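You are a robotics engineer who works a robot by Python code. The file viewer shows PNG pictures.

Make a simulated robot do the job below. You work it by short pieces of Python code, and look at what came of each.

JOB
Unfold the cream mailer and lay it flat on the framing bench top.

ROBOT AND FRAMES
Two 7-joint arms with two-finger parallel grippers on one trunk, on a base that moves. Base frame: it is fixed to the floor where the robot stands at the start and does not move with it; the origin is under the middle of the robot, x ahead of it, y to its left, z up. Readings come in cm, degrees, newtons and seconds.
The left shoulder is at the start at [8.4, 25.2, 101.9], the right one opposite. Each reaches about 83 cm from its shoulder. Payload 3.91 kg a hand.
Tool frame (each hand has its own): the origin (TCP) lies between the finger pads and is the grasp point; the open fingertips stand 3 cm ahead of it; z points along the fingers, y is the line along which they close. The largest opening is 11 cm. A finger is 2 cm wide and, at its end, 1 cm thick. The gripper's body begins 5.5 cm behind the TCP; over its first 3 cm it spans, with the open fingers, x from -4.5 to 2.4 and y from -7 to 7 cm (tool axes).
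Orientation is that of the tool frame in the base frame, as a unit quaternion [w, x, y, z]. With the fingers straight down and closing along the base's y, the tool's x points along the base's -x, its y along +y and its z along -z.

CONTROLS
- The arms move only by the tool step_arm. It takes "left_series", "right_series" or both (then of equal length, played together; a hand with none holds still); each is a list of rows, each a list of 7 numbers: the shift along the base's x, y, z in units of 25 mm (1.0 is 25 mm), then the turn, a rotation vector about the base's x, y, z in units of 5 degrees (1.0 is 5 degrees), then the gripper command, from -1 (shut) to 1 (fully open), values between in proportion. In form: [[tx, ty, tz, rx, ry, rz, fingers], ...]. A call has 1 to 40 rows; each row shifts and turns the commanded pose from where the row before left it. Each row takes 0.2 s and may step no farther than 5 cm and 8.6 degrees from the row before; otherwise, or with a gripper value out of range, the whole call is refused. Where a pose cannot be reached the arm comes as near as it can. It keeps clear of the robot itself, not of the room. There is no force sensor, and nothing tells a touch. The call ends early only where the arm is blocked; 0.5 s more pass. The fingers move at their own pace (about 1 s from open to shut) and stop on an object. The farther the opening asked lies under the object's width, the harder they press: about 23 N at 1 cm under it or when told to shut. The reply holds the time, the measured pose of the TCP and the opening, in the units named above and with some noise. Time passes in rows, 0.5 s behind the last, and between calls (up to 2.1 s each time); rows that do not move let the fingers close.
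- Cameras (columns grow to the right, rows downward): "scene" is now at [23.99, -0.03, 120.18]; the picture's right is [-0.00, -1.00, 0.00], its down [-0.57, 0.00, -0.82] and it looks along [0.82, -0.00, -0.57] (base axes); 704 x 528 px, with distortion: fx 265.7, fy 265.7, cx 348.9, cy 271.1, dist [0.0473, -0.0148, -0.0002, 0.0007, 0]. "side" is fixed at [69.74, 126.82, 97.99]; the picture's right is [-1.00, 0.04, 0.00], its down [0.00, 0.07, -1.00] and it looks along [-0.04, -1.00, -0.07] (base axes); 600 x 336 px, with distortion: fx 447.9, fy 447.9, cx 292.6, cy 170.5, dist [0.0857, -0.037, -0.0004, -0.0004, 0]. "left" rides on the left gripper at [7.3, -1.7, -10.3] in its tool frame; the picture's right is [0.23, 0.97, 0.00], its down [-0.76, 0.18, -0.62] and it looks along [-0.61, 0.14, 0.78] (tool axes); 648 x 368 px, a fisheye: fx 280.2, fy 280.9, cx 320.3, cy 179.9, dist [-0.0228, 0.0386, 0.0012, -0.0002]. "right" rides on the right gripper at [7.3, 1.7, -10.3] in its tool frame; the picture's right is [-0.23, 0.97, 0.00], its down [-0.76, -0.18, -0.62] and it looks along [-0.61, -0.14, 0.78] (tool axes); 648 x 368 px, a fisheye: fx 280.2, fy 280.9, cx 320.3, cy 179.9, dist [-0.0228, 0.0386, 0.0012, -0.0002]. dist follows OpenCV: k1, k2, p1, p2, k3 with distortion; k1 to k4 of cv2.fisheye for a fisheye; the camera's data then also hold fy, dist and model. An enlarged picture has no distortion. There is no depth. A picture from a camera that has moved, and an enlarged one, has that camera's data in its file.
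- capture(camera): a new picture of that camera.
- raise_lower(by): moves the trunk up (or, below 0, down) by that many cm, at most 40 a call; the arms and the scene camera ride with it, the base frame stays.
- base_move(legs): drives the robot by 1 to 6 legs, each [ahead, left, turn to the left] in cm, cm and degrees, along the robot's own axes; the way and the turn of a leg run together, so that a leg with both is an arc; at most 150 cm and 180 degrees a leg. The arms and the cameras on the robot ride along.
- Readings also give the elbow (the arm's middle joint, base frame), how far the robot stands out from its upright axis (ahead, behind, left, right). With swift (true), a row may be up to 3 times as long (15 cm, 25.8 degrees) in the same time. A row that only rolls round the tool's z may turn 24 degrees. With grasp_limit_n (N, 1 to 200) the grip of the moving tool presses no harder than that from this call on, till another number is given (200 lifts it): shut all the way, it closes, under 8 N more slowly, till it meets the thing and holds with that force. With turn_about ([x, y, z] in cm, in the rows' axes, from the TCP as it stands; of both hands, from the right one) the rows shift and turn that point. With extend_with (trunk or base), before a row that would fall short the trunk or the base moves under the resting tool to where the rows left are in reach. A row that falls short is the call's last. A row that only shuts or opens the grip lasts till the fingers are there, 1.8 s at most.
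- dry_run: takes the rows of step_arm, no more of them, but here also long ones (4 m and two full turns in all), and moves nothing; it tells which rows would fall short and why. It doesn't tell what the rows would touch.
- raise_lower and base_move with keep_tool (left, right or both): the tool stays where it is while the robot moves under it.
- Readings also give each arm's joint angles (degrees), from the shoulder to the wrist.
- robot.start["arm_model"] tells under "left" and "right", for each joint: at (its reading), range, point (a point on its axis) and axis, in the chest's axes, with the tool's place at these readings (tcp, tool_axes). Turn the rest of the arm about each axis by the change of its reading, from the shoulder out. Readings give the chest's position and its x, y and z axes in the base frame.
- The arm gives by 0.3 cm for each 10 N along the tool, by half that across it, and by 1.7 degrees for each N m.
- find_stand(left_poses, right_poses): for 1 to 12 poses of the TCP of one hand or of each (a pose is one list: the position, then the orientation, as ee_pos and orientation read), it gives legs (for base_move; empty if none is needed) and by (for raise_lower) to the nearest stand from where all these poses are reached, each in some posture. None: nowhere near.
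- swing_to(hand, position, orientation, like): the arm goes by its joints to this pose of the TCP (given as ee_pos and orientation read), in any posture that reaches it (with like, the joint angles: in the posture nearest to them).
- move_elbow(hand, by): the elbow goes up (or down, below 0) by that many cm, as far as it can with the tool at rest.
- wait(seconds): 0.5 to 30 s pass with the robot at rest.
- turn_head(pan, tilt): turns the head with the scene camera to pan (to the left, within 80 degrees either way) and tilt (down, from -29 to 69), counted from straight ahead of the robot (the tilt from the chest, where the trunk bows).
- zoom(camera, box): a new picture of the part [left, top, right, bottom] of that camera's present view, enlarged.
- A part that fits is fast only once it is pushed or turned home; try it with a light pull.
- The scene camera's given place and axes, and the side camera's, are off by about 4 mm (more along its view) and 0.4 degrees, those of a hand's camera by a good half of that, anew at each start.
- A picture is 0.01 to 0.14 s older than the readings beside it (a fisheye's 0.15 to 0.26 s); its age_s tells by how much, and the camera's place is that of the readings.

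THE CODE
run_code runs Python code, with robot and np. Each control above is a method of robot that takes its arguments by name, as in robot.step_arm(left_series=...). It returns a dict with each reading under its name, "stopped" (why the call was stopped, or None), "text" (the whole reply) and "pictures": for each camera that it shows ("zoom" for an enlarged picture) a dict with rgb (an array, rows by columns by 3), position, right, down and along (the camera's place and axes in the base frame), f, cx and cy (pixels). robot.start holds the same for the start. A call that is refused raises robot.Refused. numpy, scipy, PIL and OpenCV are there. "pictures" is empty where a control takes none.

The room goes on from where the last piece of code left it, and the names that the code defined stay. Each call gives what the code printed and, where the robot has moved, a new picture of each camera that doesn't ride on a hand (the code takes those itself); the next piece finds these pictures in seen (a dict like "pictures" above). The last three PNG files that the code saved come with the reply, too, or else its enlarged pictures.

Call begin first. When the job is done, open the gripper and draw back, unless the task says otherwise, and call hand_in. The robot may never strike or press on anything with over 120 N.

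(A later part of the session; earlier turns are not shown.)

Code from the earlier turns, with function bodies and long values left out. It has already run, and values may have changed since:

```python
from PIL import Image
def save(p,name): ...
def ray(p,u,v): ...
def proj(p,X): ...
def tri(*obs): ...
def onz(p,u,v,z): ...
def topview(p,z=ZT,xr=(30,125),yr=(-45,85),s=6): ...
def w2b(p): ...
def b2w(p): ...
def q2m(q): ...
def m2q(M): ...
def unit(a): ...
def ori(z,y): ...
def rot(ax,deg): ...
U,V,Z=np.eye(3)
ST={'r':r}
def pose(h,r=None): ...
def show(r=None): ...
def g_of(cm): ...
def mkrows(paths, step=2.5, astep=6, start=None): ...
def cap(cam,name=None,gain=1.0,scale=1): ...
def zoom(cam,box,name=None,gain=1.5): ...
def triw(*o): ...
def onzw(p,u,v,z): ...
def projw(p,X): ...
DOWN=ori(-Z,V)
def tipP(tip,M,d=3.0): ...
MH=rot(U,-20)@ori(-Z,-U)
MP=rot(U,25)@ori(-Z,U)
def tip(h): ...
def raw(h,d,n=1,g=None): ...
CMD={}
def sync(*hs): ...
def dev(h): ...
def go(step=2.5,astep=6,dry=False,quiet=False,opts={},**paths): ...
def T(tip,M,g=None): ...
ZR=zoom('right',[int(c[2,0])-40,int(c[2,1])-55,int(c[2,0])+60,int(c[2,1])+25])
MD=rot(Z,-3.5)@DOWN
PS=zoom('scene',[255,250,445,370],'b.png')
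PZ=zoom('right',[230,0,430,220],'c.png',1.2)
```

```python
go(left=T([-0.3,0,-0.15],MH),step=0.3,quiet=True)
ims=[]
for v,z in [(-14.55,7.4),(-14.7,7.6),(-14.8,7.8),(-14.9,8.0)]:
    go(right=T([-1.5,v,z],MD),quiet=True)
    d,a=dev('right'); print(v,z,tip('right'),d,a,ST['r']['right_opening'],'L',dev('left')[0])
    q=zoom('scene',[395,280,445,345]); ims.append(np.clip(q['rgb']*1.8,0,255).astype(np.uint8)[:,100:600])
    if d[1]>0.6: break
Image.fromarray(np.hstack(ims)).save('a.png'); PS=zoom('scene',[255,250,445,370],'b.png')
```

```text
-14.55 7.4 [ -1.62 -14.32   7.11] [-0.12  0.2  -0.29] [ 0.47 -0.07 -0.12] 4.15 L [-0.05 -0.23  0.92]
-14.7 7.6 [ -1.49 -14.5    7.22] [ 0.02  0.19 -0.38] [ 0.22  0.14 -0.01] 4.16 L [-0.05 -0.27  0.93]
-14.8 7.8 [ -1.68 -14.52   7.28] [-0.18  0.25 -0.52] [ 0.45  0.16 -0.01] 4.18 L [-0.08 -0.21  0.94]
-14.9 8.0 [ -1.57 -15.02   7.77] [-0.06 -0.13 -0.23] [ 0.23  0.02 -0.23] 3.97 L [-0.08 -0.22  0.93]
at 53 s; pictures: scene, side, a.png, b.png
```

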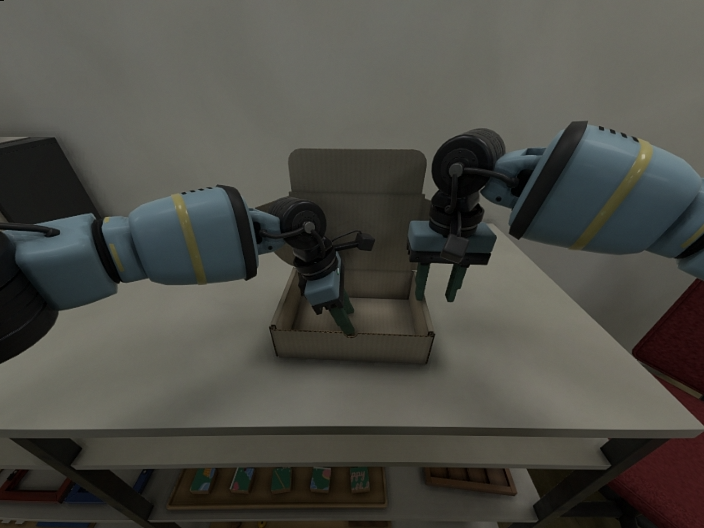

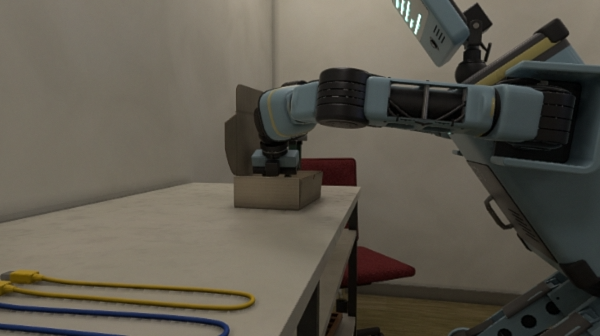

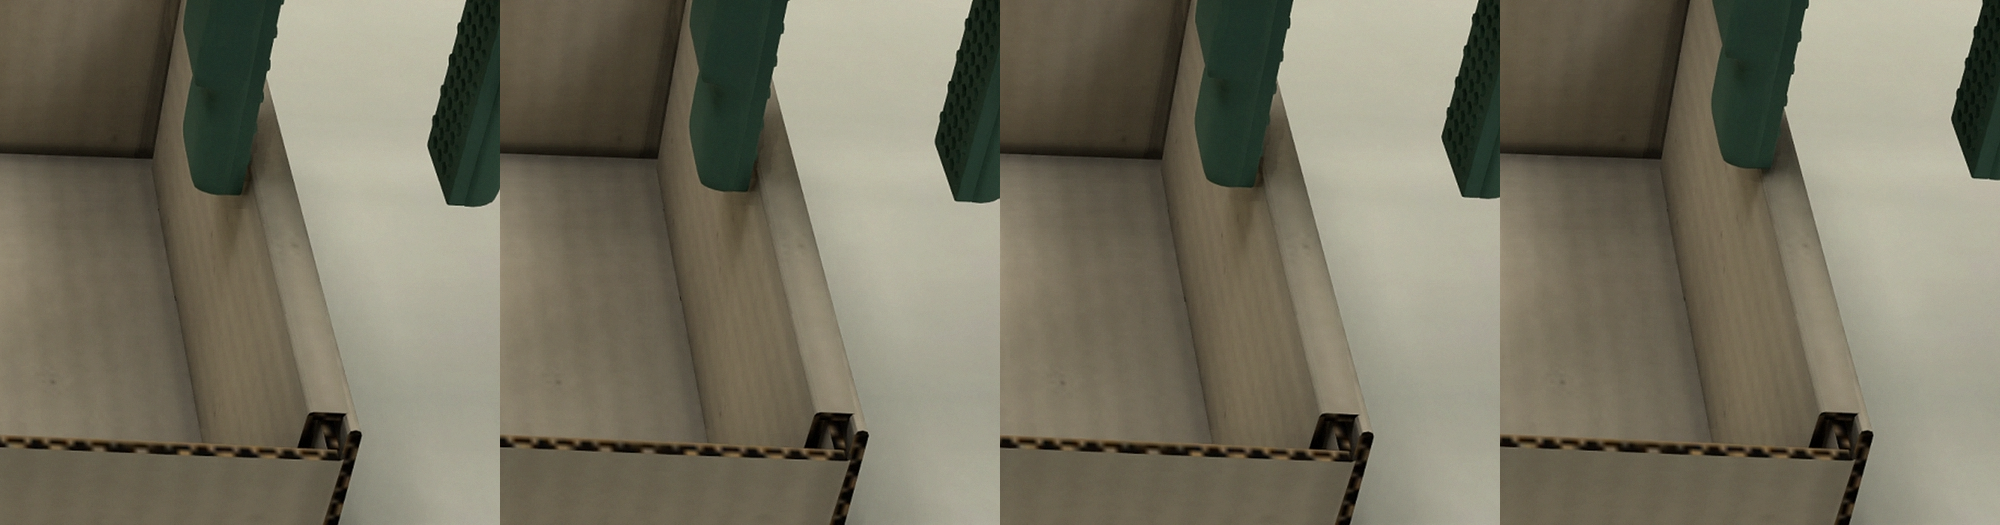

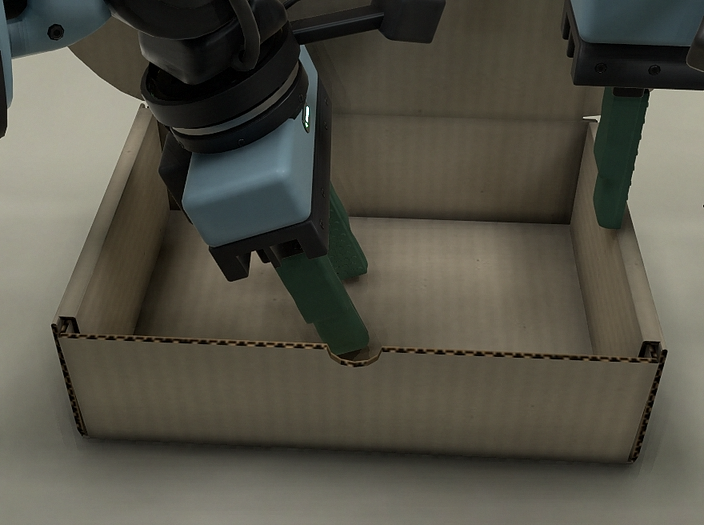

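```python
go(right=[T([-1.5,-14.5,10],MD),T([-8,-24,16],MD)],quiet=True)
ML=rot(Z,-3.5)@rot(U,12)@ori(-Z,-U)
go(left=[T([-0.5,0,1.2],MH),T([-1,0,4],MH),T([-1,7.5,4],ML,g_of(9))],step=1.5)
p=cap('left','a.png',1.2,1.5)
c=projw(p,[[-7,12,0.5],[8,11,0.5]]); print(c)
zoom('left',[int(c[:,0].min())-10,int(c[:,1].min())-30,int(c[:,0].mean())+20,int(c[:,1].max())+30],'b.png',1.2)
zoom('left',[int(c[:,0].mean())-20,int(c[:,1].min())-30,int(c[:,0].max())+10,int(c[:,1].max())+30],'c.png',1.2)
```

```text
left tip [-1.13  7.5   4.09] z [ 0.01  0.21 -0.98] y [-1.    0.06 -0.  ] open 9.0 dev [-0.13  0.    0.1 ] [-0.09 -0.07  0.34] j [141.7, 8.5, -108.5, 70.2, -75.6, 91.2, -35.3]
right tip [ -7.9  -24.11  15.77] z [-0.  0. -1.] y [0.07 1.   0.  ] open 3.97 dev [ 0.1  -0.11 -0.23] [ 0.11  0.01 -0.35] j [141.5, 43.2, -83.6, 94.4, -75.8, 106.7, -122.4]
[[387.32 158.44]
 [194.73 119.98]]
at 58 s; pictures: scene, side, a.png, b.png, c.png
```

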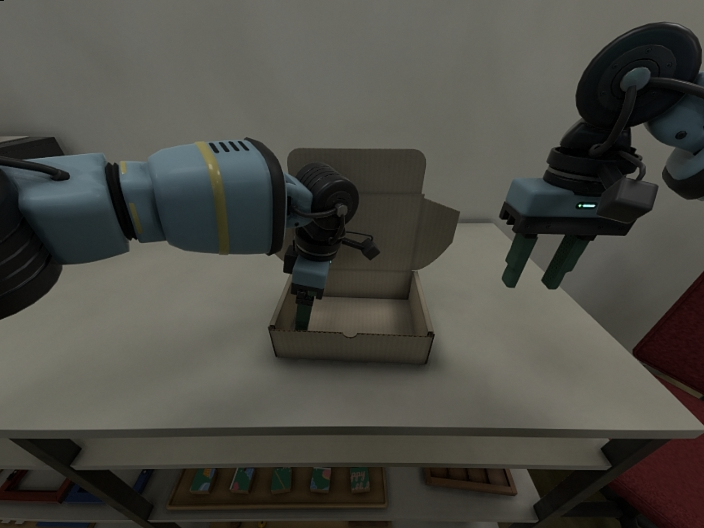

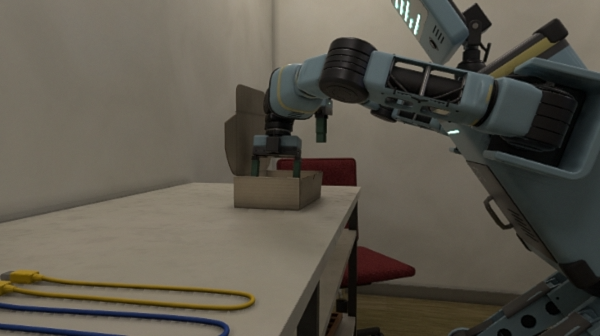

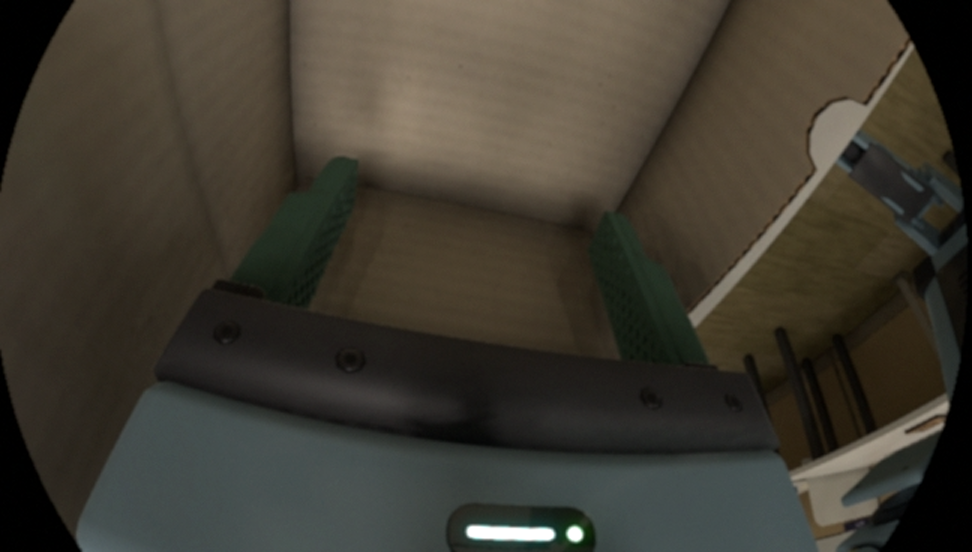

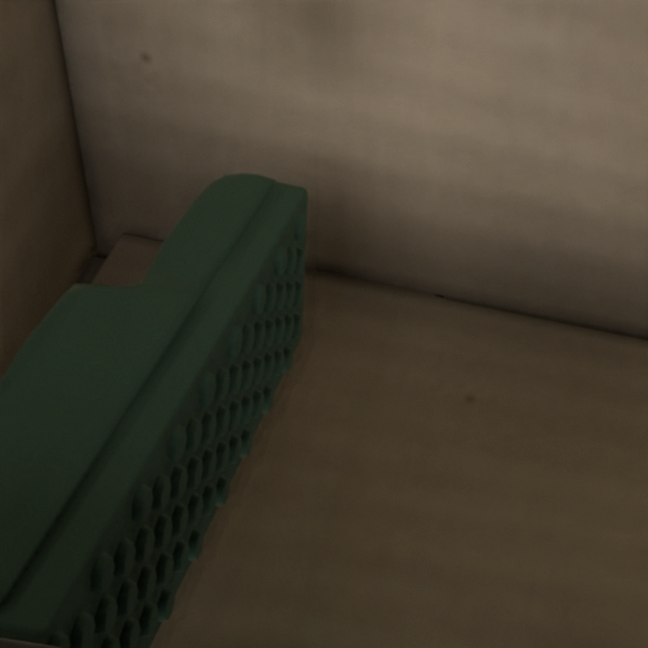

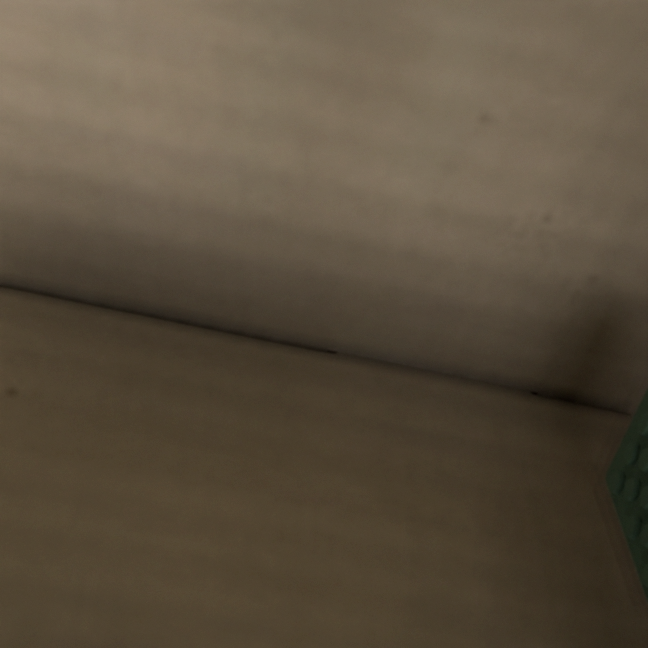

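```python
go(left=[T([-1,0,4],MH,g_of(4)),T([-0.5,0,1.5],MH)],right=[T([-4,-15,11],MD,g_of(3)),T([-1.2,-13,9],MD)],step=2)
PZ=zoom('right',[230,0,430,220],'c.png',1.2)
for uvz in [(-6,-12.3,7.7),(6,-13,7.7)]: print(projw(PZ,uvz))
```

```text
left tip [-0.61  0.05  1.57] z [-0.   -0.34 -0.94] y [-1. -0.  0.] open 3.99 dev [-0.11  0.05  0.07] [0.06 0.1  0.15] j [130.9, 16.4, -98.0, 74.0, -70.8, 69.4, -35.4]
right tip [ -1.08 -13.     8.88] z [-0.  0. -1.] y [0.07 1.   0.  ] open 3.01 dev [ 0.12 -0.01 -0.12] [ 0.11  0.01 -0.35] j [134.1, 23.7, -87.7, 77.2, -82.6, 98.0, -122.1]
[[255.99 182.69]]
[[364.19 620.96]]
at 60 s; pictures: scene, side, c.png
```

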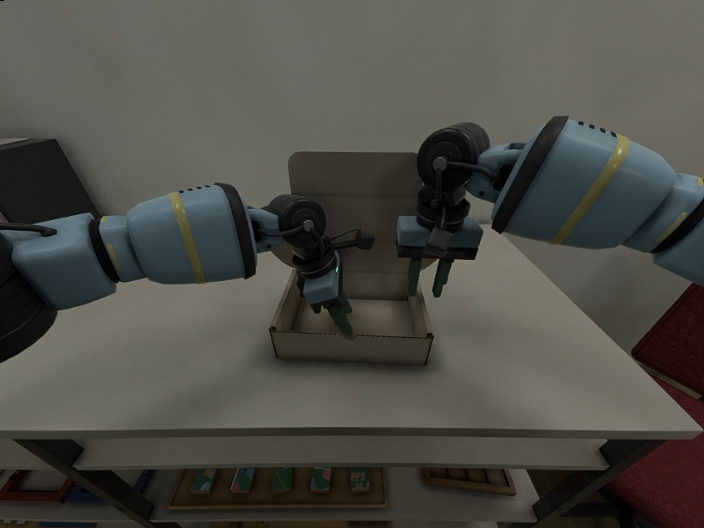

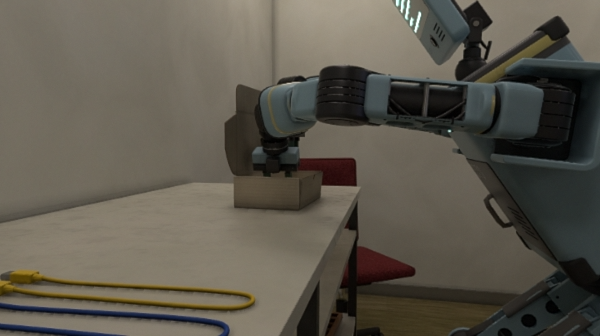

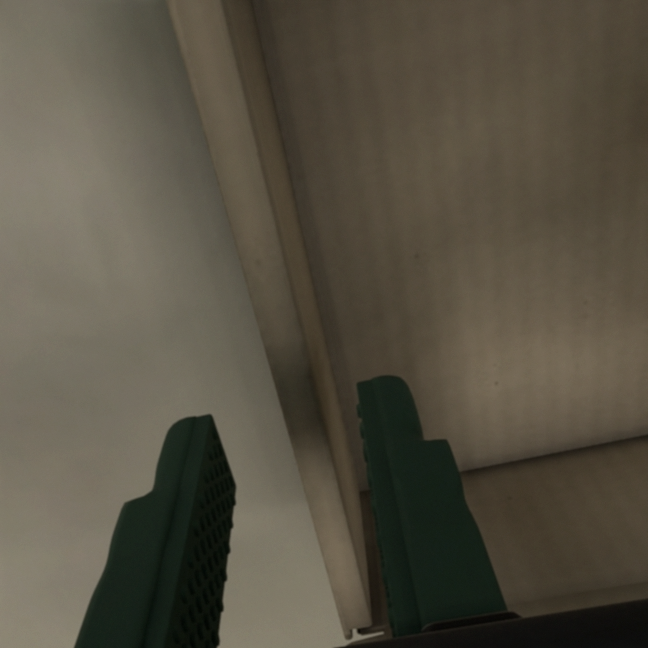

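```python
pts=[onzw(PZ,u,v,7.68) for u,v in [(168,0),(221,0),(344,637),(371,626)]]; print(np.array(pts))
a=(pts[0]+pts[1])/2;b=(pts[2]+pts[3])/2; vc=a[1]+(b[1]-a[1])*(-1.2-a[0])/(b[0]-a[0]); print(vc,np.degrees(np.arctan2(b[1]-a[1],b[0]-a[0])))
go(right=T([-1.2,vc,7.25],MD),step=0.7)
go(right=[T([-1.2,vc,7.25],MD,-1)]*4)
go(left=[T([-0.5,0,0.9],MH),T([-0.5,0,0.05],MH)],step=0.4)
zoom('scene',[395,280,445,345],'a.png',1.8)
```

```text
[[ -8.99 -12.82   7.68]
 [ -8.74 -11.98   7.68]
 [  6.5  -13.74   7.68]
 [  6.28 -12.86   7.68]]
-12.852018744096592 -3.3864758369834402
left tip [-0.6   0.05  1.58] z [-0.   -0.34 -0.94] y [-1. -0.  0.] open 3.99 dev [-0.1   0.05  0.08] [0.06 0.1  0.15] j [130.9, 16.4, -98.0, 74.0, -70.8, 69.4, -35.4]
right tip [ -1.29 -12.85   7.17] z [-0.  0. -1.] y [0.07 1.   0.  ] open 3.01 dev [-0.09 -0.01 -0.08] [ 0.11  0.01 -0.35] j [132.5, 23.9, -88.2, 78.3, -83.6, 96.5, -121.6]
left tip [-0.61  0.05  1.58] z [-0.   -0.34 -0.94] y [-1. -0.  0.] open 3.99 dev [-0.11  0.05  0.08] [0.04 0.09 0.06] j [130.9, 16.4, -98.0, 74.0, -70.8, 69.4, -35.4]
right tip [ -1.29 -12.85   7.17] z [-0.  0. -1.] y [0.07 1.   0.  ] open 0.86 dev [-0.09 -0.01 -0.08] [ 0.11  0.01 -0.23] j [132.5, 23.9, -88.2, 78.3, -83.6, 96.5, -121.6]
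left tip [-0.55  0.18  0.89] z [-0.   -0.34 -0.94] y [-1.  0. -0.] open 3.99 dev [-0.05  0.18  0.84] [-0.02 -0.03 -0.08] j [130.1, 16.5, -98.1, 74.0, -71.4, 68.6, -35.6]
right tip [ -1.3  -12.86   7.16] z [ 0.  0. -1.] y [0.07 1.   0.  ] open 0.86 dev [-0.1  -0.01 -0.09] [ 0.    0.   -0.23] j [132.4, 23.9, -88.2, 78.1, -83.7, 96.5, -121.8]
at 64 s; pictures: scene, side, a.png
```

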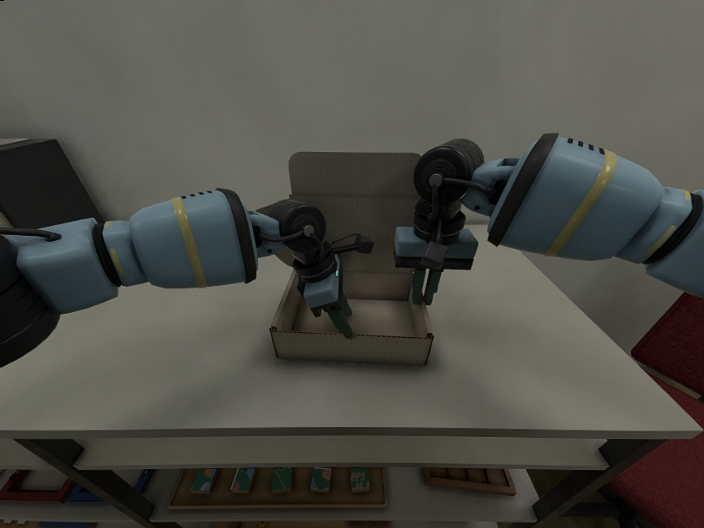

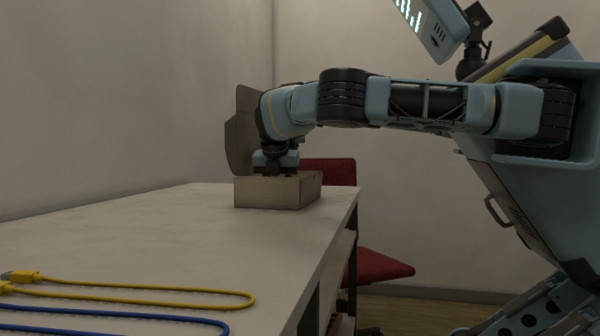

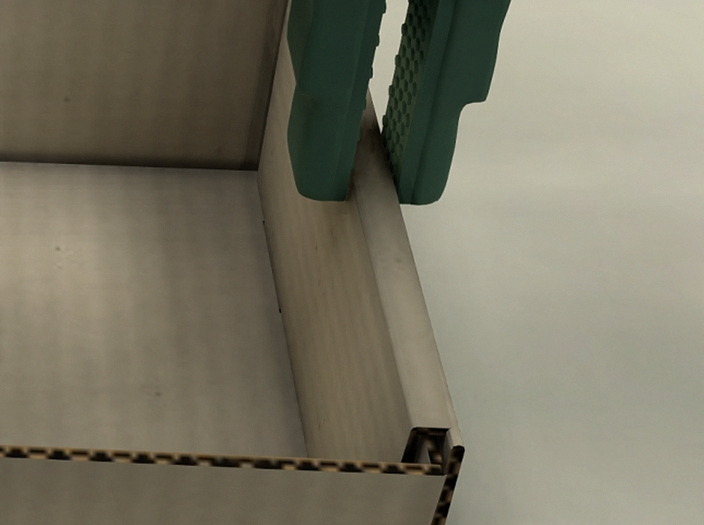

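```python
UB=rot(Z,-3.5)@U
A=np.array([-1.2,vc,7.25])-0.43*MD[:,1]
def strip(ims,name): Image.fromarray(np.hstack(ims)).save(name)
def zi(cam,box,gain=1.8,crop=None):
    q=zoom(cam,box); im=np.clip(q['rgb']*gain,0,255).astype(np.uint8)
    return im[:,crop[0]:crop[1]] if crop else im
ims=[]
for al in [6,12,18,24]:
    M=rot(UB,al)@MD
    go(right=T(A+0.47*M[:,1],M),astep=3,quiet=True)
    d,a=dev('right'); print(al,tip('right'),d,a,ST['r']['right_opening'],'L',dev('left')[0])
    ims.append(zi('scene',[395,280,445,345],crop=(130,600)))
strip(ims,'a.png'); PS=zoom('scene',[255,250,445,370],'b.png')
```

```text
6 [ -1.36 -12.92   7.18] [-0.16 -0.08 -0.11] [-0.33  0.2  -0.01] 0.86 L [-0.05  0.18  0.84]
12 [ -1.18 -12.83   7.16] [ 0.02  0.   -0.18] [-0.28  0.21 -0.07] 0.9 L [-0.04  0.17  0.84]
18 [ -1.19 -12.88   7.17] [ 0.02 -0.03 -0.22] [-0.32  0.07  0.04] 0.96 L [-0.02  0.16  0.84]
24 [ -1.17 -12.95   7.25] [ 0.03 -0.09 -0.19] [-0.17 -0.05  0.07] 0.98 L [-0.    0.16  0.84]
at 67 s; pictures: scene, side, a.png, b.png
```

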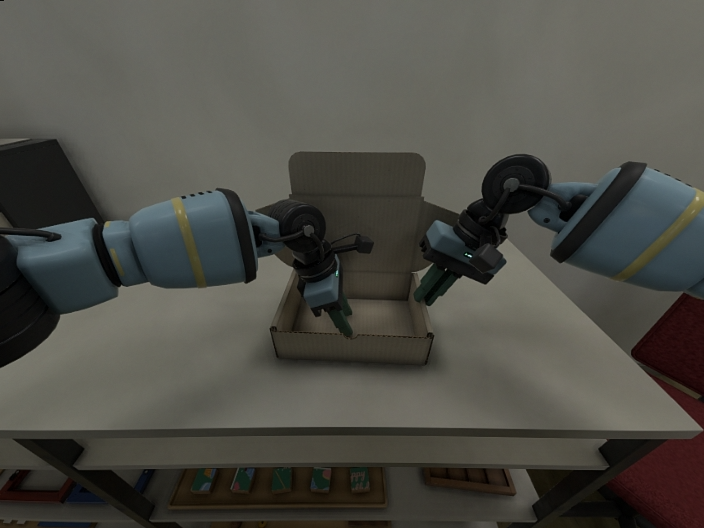

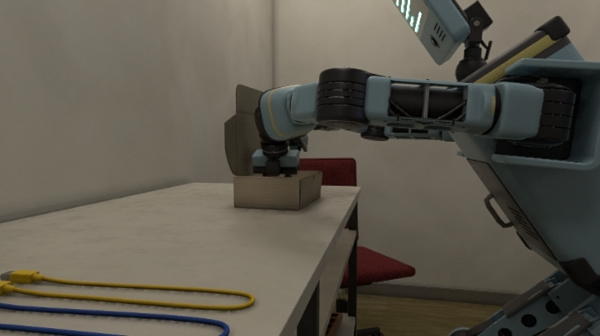

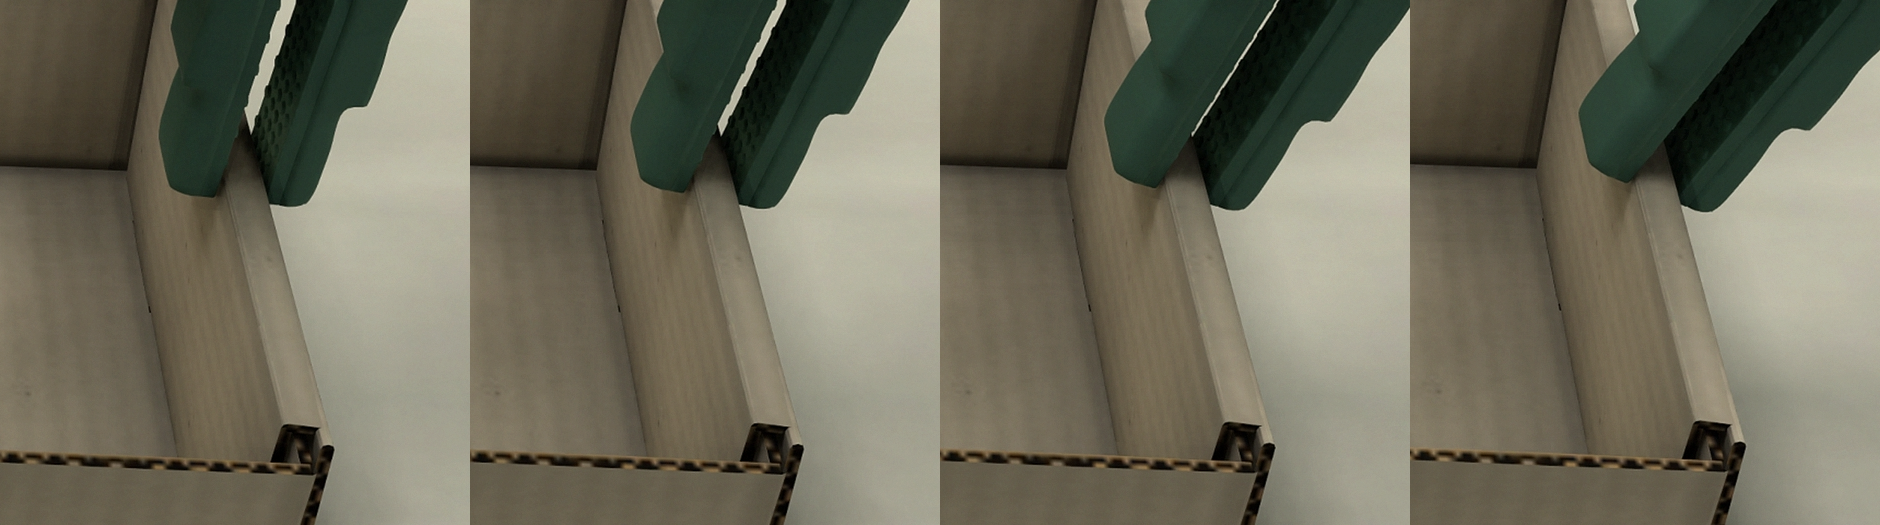

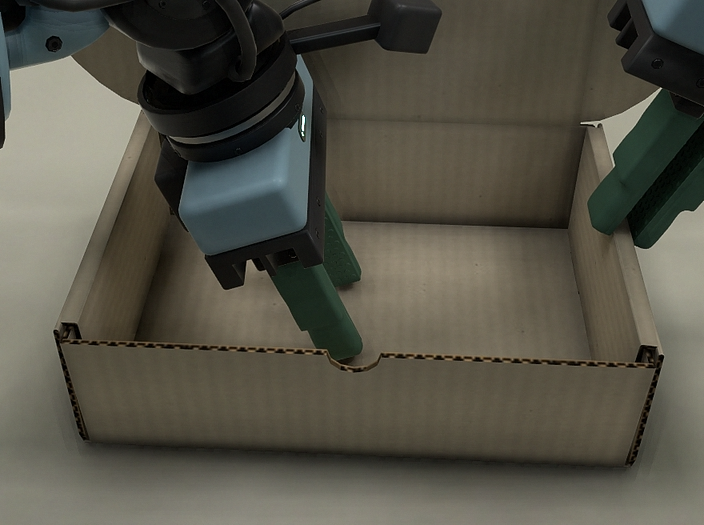

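```python
def zc(cam,X,half,gain=1.8,size=None):
    p=cap(cam); c=projw(p,X)[0]; hx,hy=(half,half) if np.isscalar(half) else half
    q=zoom(cam,[int(c[0]-hx),int(c[1]-hy),int(c[0]+hx),int(c[1]+hy)]); return q,np.clip(q['rgb']*gain,0,255).astype(np.uint8)
M=CMD['right'][1]
i1=zi('scene',[403,310,443,345],2.0)
go(right=[(None,None,g_of(2.5))]*3,quiet=True)
i2=zi('scene',[403,310,443,345],2.0)
strip([i1,i2],'a.png')
go(left=[T([-0.5,0,1.5],MH),T([-0.5,2.5,1.5],MH)],step=1)
M=rot(UB,-16)@MD
go(right=[T([-1.2,vc,8.5],MD),T([-2,vc,8.5],M),T([-2,vc+0.05,6.95],M)],step=1)
zoom('scene',[330,180,500,345],'b.png')
```

```text
left tip [-0.58  2.48  1.56] z [-0.   -0.34 -0.94] y [-1.  0.  0.] open 3.99 dev [-0.07 -0.03  0.06] [ 0.12  0.15 -0.12] j [130.7, 20.1, -97.5, 76.5, -71.2, 70.0, -36.5]
right tip [ -1.27 -13.     7.26] z [ 0.03  0.4  -0.91] y [0.06 0.91 0.4 ] open 2.46 dev [-0.08 -0.14 -0.18] [-0.15 -0.04 -0.53] j [124.2, 35.8, -78.2, 84.7, -76.8, 82.5, -127.0]
left tip [-0.58  2.48  1.55] z [-0.   -0.34 -0.94] y [-1.  0.  0.] open 3.99 dev [-0.07 -0.03  0.05] [ 0.12  0.15 -0.12] j [130.8, 20.1, -97.5, 76.5, -71.1, 70.0, -36.5]
right tip [ -2.05 -13.02   6.75] z [-0.02 -0.27 -0.96] y [ 0.06  0.96 -0.27] open 2.46 dev [-0.06 -0.23 -0.19] [ 0.31 -0.14 -0.15] j [137.4, 15.7, -97.7, 74.8, -84.4, 103.1, -119.3]
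at 73 s; pictures: scene, side, a.png, b.png
```

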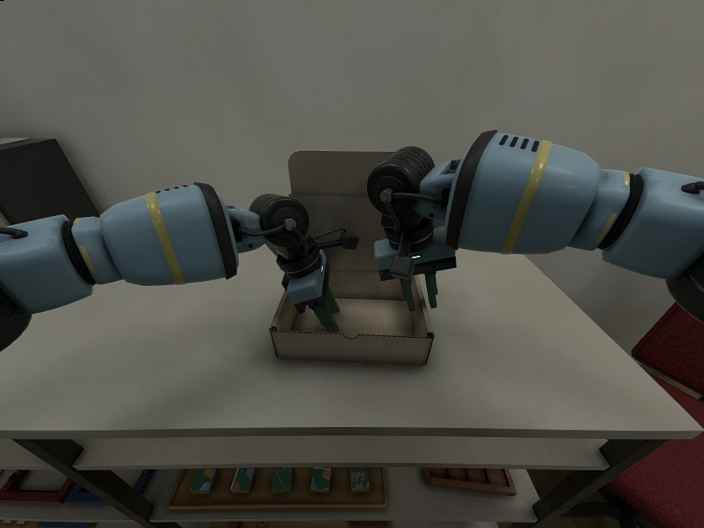

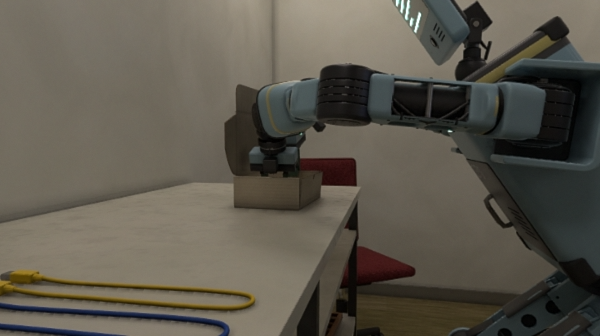

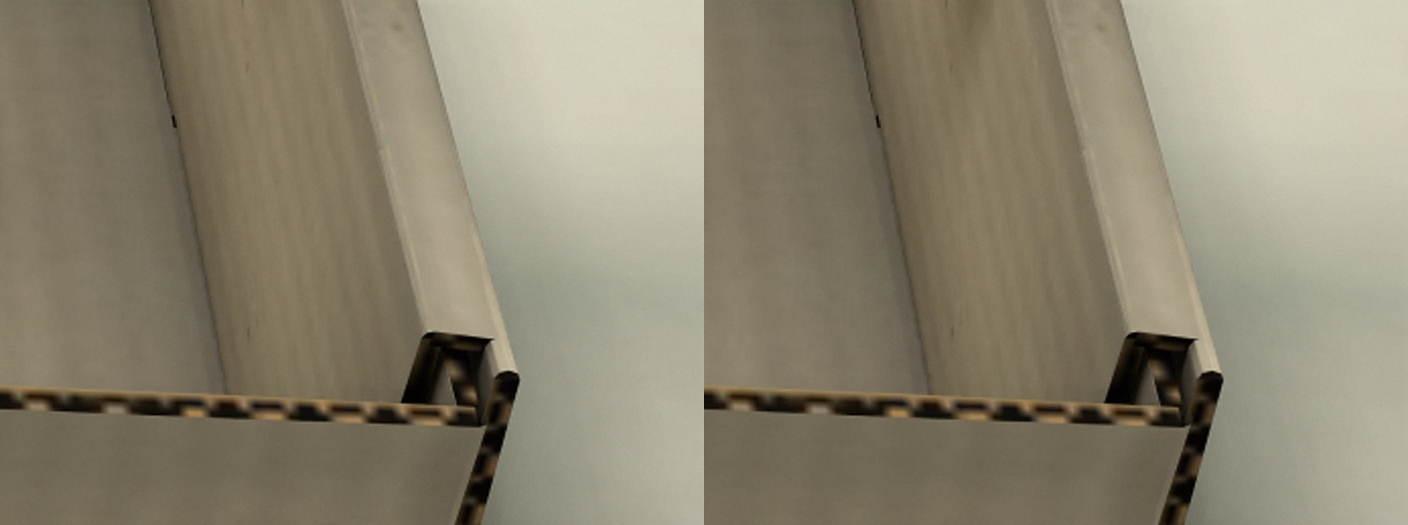

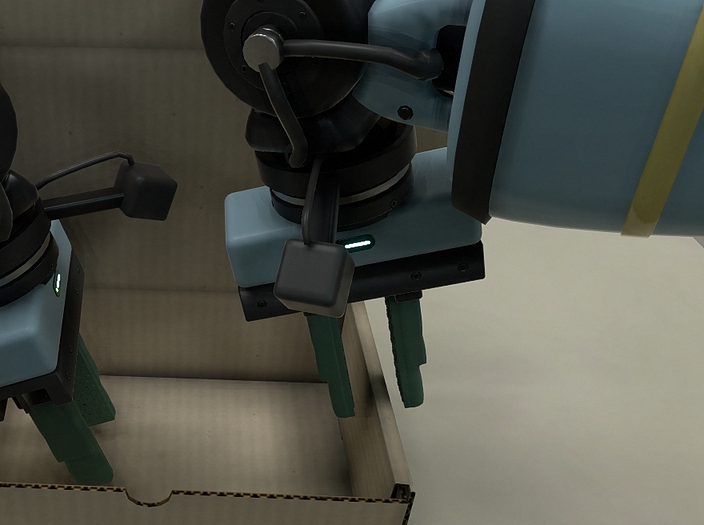

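```python
go(right=[(None,None,-1)]*4)
go(left=[T([-0.5,2.5,0.9],MH),T([-0.5,2.5,-0.1],MH)],step=0.4,quiet=True)
w0=ST['r']['right_opening']; M0=CMD['right'][1]; t0=CMD['right'][0]+3*M0[:,2]
h=0.7; C=t0-w0/2*M0[:,1]-h*M0[:,2]; print(C)
ims=[zi('scene',[400,295,445,345],2.0,crop=(150,600))]
for al,up in [(-10,0.15),(-4,0.3),(2,0.4),(6,0.5)]:
    M=rot(UB,al)@MD; w=0.87+0.2*max(0,-al)/16
    go(right=T(C+w/2*M[:,1]+h*M[:,2]+up*Z+0.1*V*(al>-8),M),astep=3,quiet=True)
    d,a=dev('right'); print(al,tip('right'),d,a,ST['r']['right_opening'],'L',dev('left')[0])
    ims.append(zi('scene',[400,295,445,345],2.0,crop=(150,600)))
strip(ims,'a.png')
```

```text
left tip [-0.57  2.5   1.55] z [-0.   -0.34 -0.94] y [-1.  0.  0.] open 3.99 dev [-0.06 -0.01  0.05] [ 0.12  0.15 -0.12] j [130.8, 20.1, -97.5, 76.5, -71.1, 70.0, -36.5]
right tip [ -2.08 -12.71   6.8 ] z [-0.02 -0.27 -0.96] y [ 0.06  0.96 -0.27] open 1.05 dev [-0.08  0.07 -0.14] [ 0.41 -0.   -0.05] j [137.4, 15.6, -97.6, 74.6, -84.4, 103.1, -119.4]
[ -2.02 -13.11   7.77]
-10 [ -2.18 -12.75   6.86] [-0.19 -0.01 -0.28] [ 0.14 -0.15 -0.06] 0.96 L [-0.09 -0.02  0.86]
-4 [ -2.22 -12.79   7.1 ] [-0.23 -0.19 -0.24] [ 0.07 -0.15 -0.13] 0.88 L [-0.08 -0.04  0.91]
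2 [ -2.08 -12.7    7.12] [-0.09 -0.12 -0.36] [-0.37 -0.07 -0.12] 0.83 L [-0.12  0.03  1.02]
6 [ -2.16 -12.7    7.33] [-0.18 -0.16 -0.28] [-0.54 -0.05 -0.03] 0.89 L [-0.13  0.03  1.06]
at 78 s; pictures: scene, side
```

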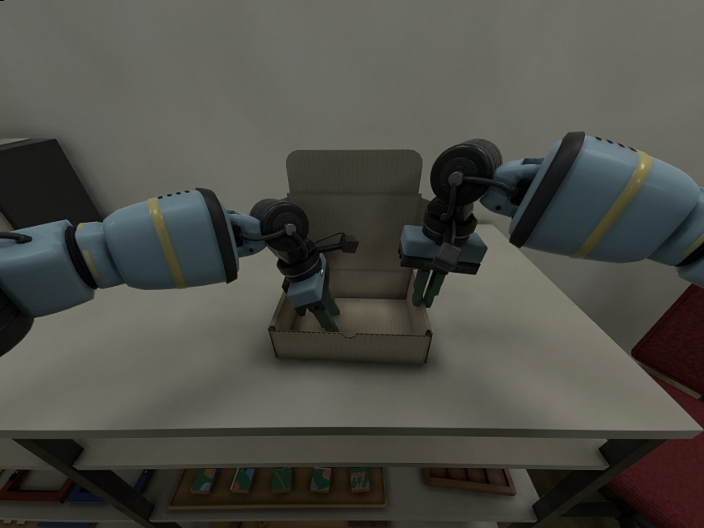

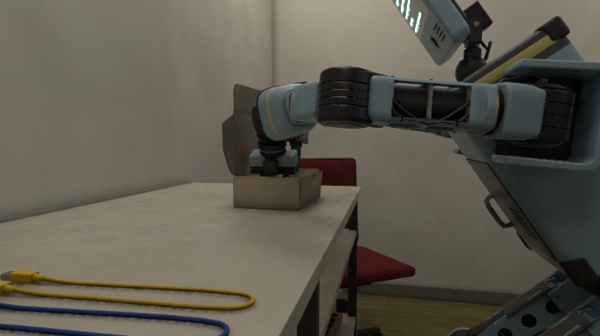

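View /workdir/runs/start0/a.png

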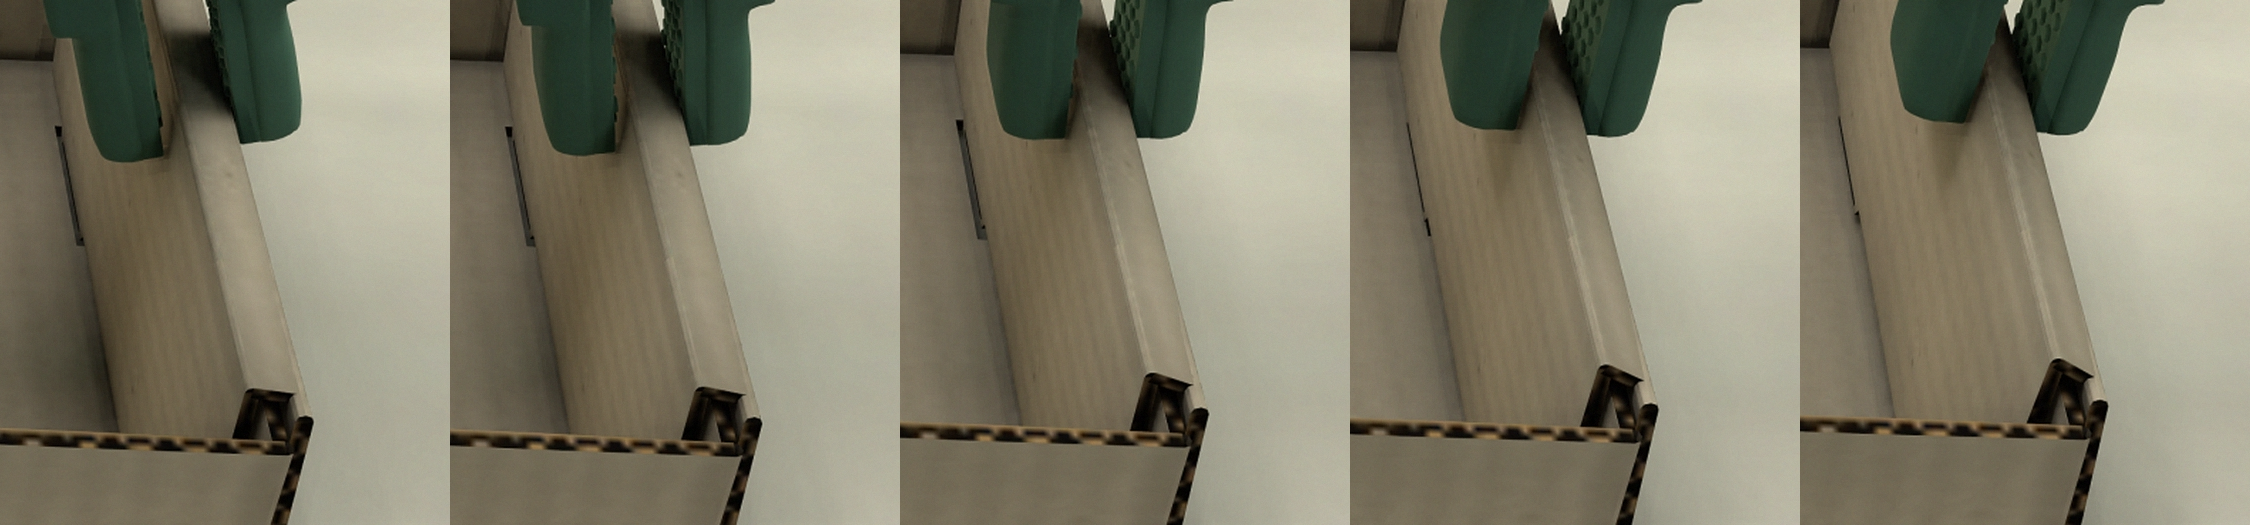

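```python
M0=CMD['right'][1]; t0=CMD['right'][0]+3*M0[:,2]; A=t0-0.44*M0[:,1]
ims=[]
for al,up in [(12,-0.05),(18,-0.1),(25,-0.15),(32,-0.2)]:
    M=rot(UB,al)@MD; w=0.88+0.01*(al-6)
    go(right=T(A+w/2*M[:,1]+up*Z,M),astep=3,quiet=True)
    d,a=dev('right'); print(al,tip('right'),d,a,ST['r']['right_opening'],'L',dev('left')[0])
    ims.append(zi('scene',[385,285,445,345],2.0,crop=(120,600)))
strip(ims,'a.png')
```

```text
12 [ -2.14 -12.55   7.39] [-0.16 -0.04 -0.22] [-0.48 -0.17  0.11] 0.9 L [-0.12  0.04  1.05]
18 [ -2.1  -12.67   7.39] [-0.13 -0.18 -0.23] [-0.4  -0.12 -0.24] 0.96 L [-0.12  0.04  1.05]
25 [ -2.02 -12.65   7.5 ] [-0.05 -0.17 -0.14] [-0.56 -0.16  0.02] 0.94 L [-0.1   0.05  1.02]
32 [ -2.11 -12.72   7.51] [-0.13 -0.24 -0.16] [-0.28 -0.15  0.1 ] 0.99 L [-0.09  0.06  1.03]
at 82 s; pictures: scene, side, a.png
```

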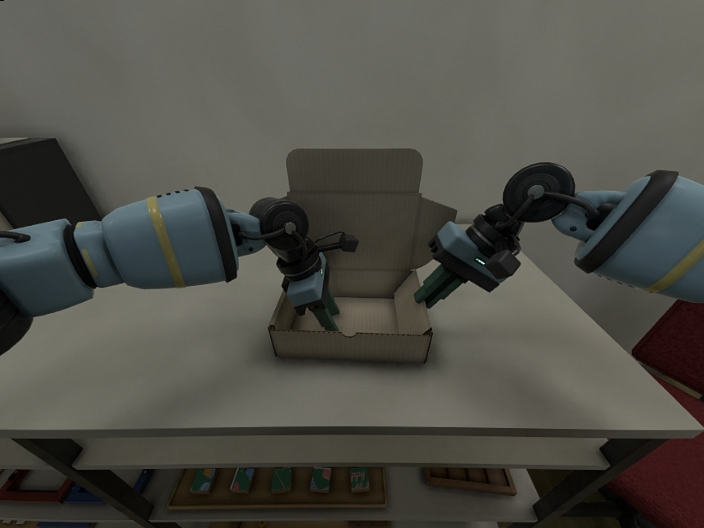

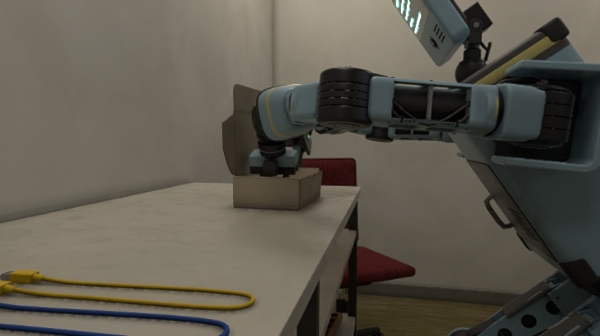

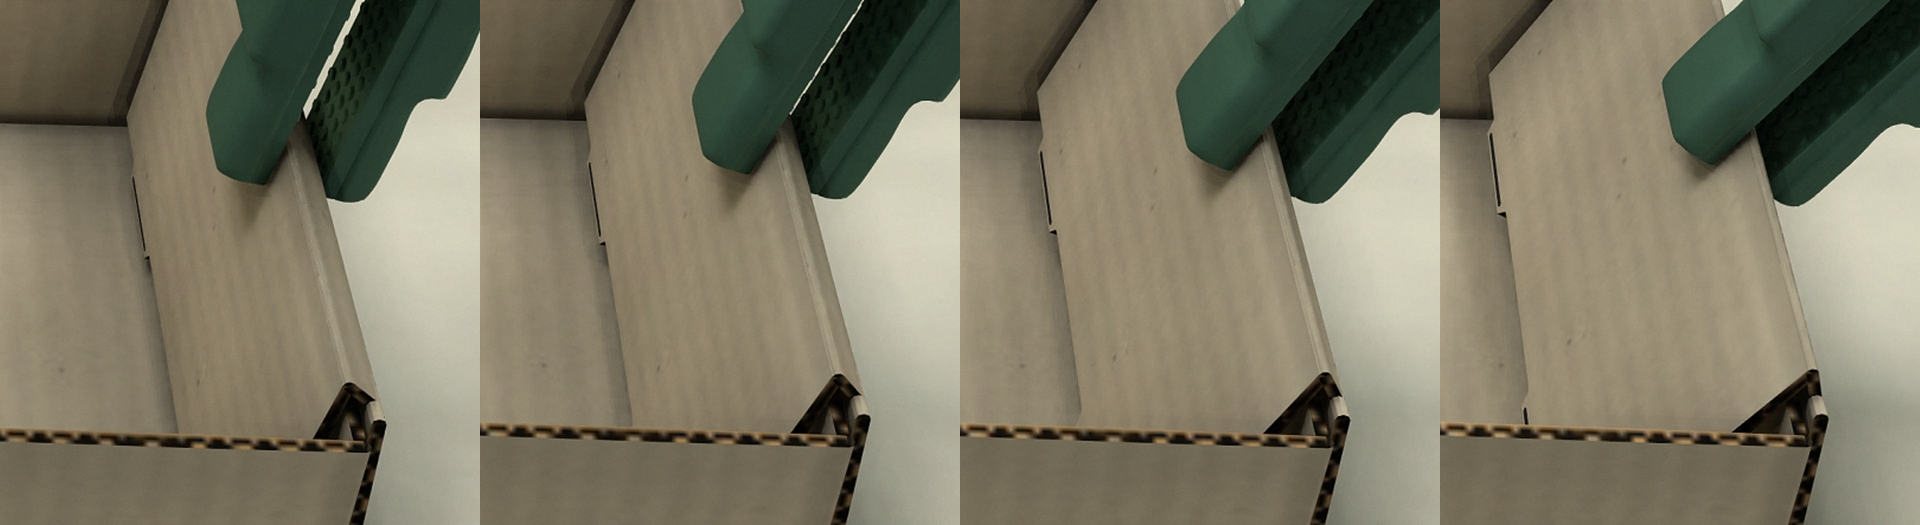

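```python
ims=[]
for al,up in [(39,-0.2),(46,-0.2),(53,-0.2),(60,-0.2)]:
    M=rot(UB,al)@MD; w=1.1
    go(right=T(A+w/2*M[:,1]+up*Z,M),astep=3,quiet=True)
    d,a=dev('right'); print(al,tip('right'),d,a,ST['r']['right_opening'],'L',dev('left')[0])
    ims.append(zi('scene',[370,275,450,345],2.0,crop=(120,600)))
    if ST['r']['right_opening']<0.5: break
strip(ims,'a.png')
```

```text
39 [ -2.07 -12.59   7.53] [-0.08 -0.04 -0.17] [-0.59  0.09 -0.05] 0.98 L [-0.09  0.07  1.01]
46 [ -2.18 -12.91   7.63] [-0.19 -0.32 -0.11] [-0.64 -0.08 -0.03] 1.01 L [-0.1   0.08  1.02]
53 [ -1.98 -12.91   7.67] [ 0.01 -0.27 -0.12] [-0.65  0.12 -0.3 ] 1.07 L [-0.09  0.08  1.  ]
60 [ -2.05 -12.87   7.56] [-0.06 -0.18 -0.26] [-0.61 -0.24 -0.05] 1.1 L [-0.   -0.05  1.  ]
at 86 s; pictures: scene, side, a.png
```

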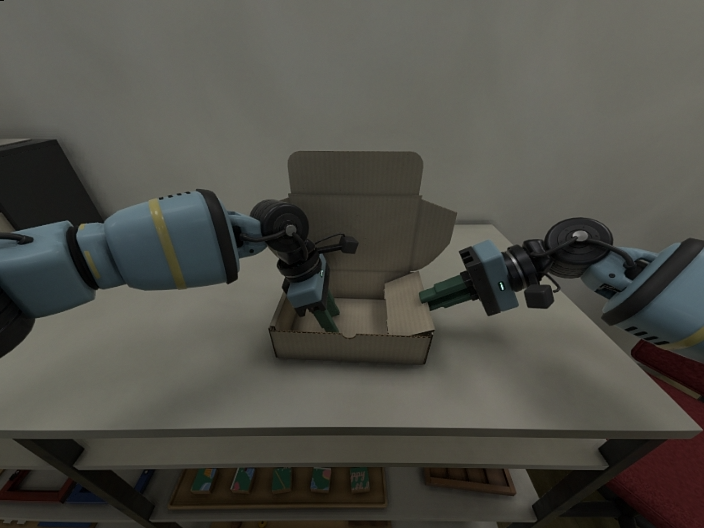

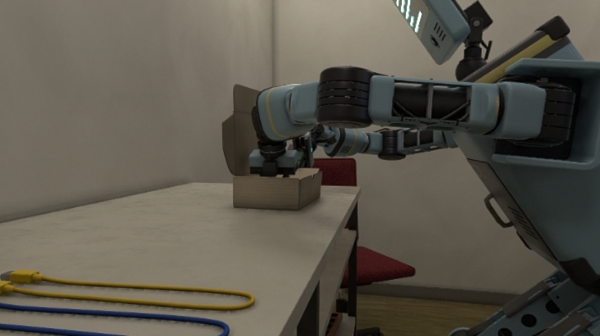

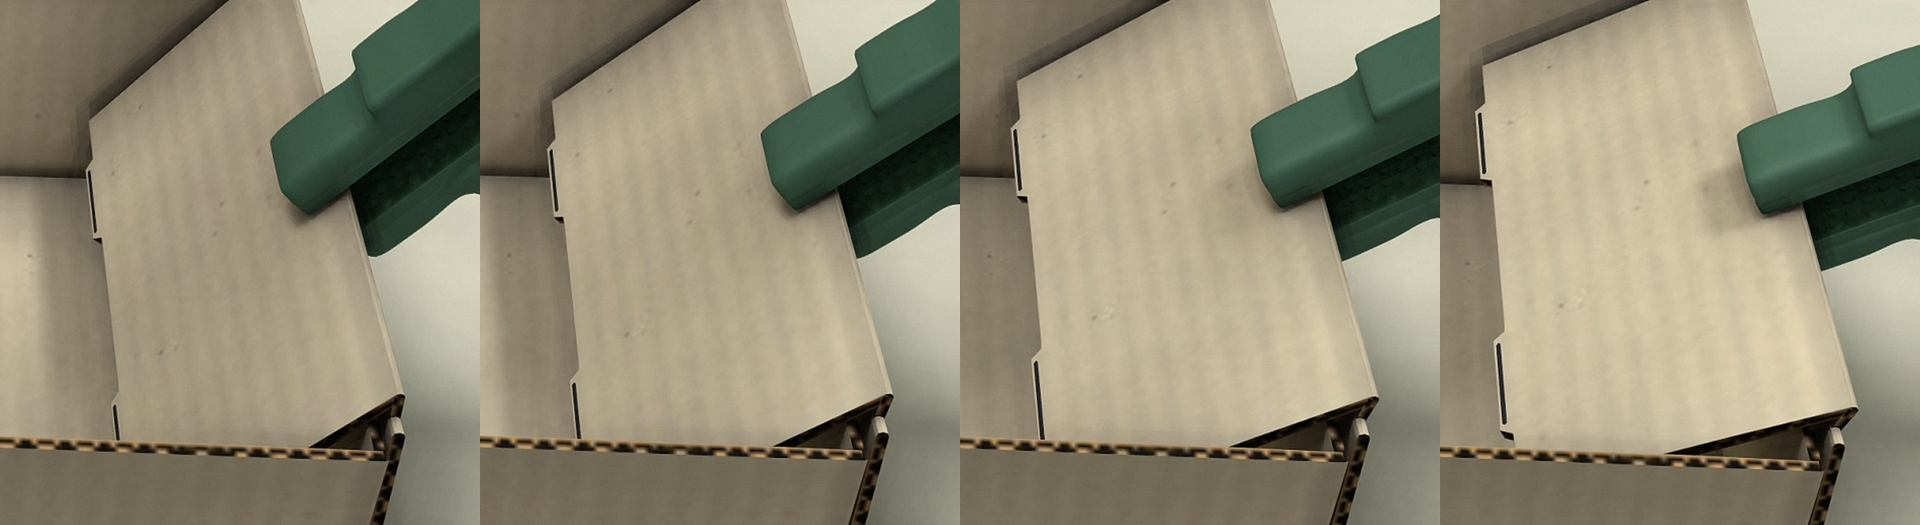

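```python
M=CMD['right'][1]; t0=CMD['right'][0]+3*M[:,2]
go(right=[(None,None,g_of(3))]*3,quiet=True)
go(right=T(t0-4*M[:,2],M),step=1)
zoom('scene',[340,260,460,370],'a.png'); cap('right','b.png',1.2,1.5)
```

```text
left tip [-0.5   2.46  0.87] z [ 0.   -0.34 -0.94] y [-1.  0. -0.] open 3.99 dev [-0.01 -0.03  0.97] [-0.18 -0.05 -0.08] j [129.8, 20.2, -97.6, 76.3, -71.8, 69.2, -36.9]
right tip [ -2.41 -16.21   9.79] z [ 0.05  0.87 -0.5 ] y [0.03 0.5  0.87] open 2.99 dev [-0.21 -0.08 -0.07] [ 0.14 -0.01 -0.08] j [107.9, 51.1, -65.7, 88.3, -51.2, 65.0, -149.5]
at 91 s; pictures: scene, side, a.png, b.png
```

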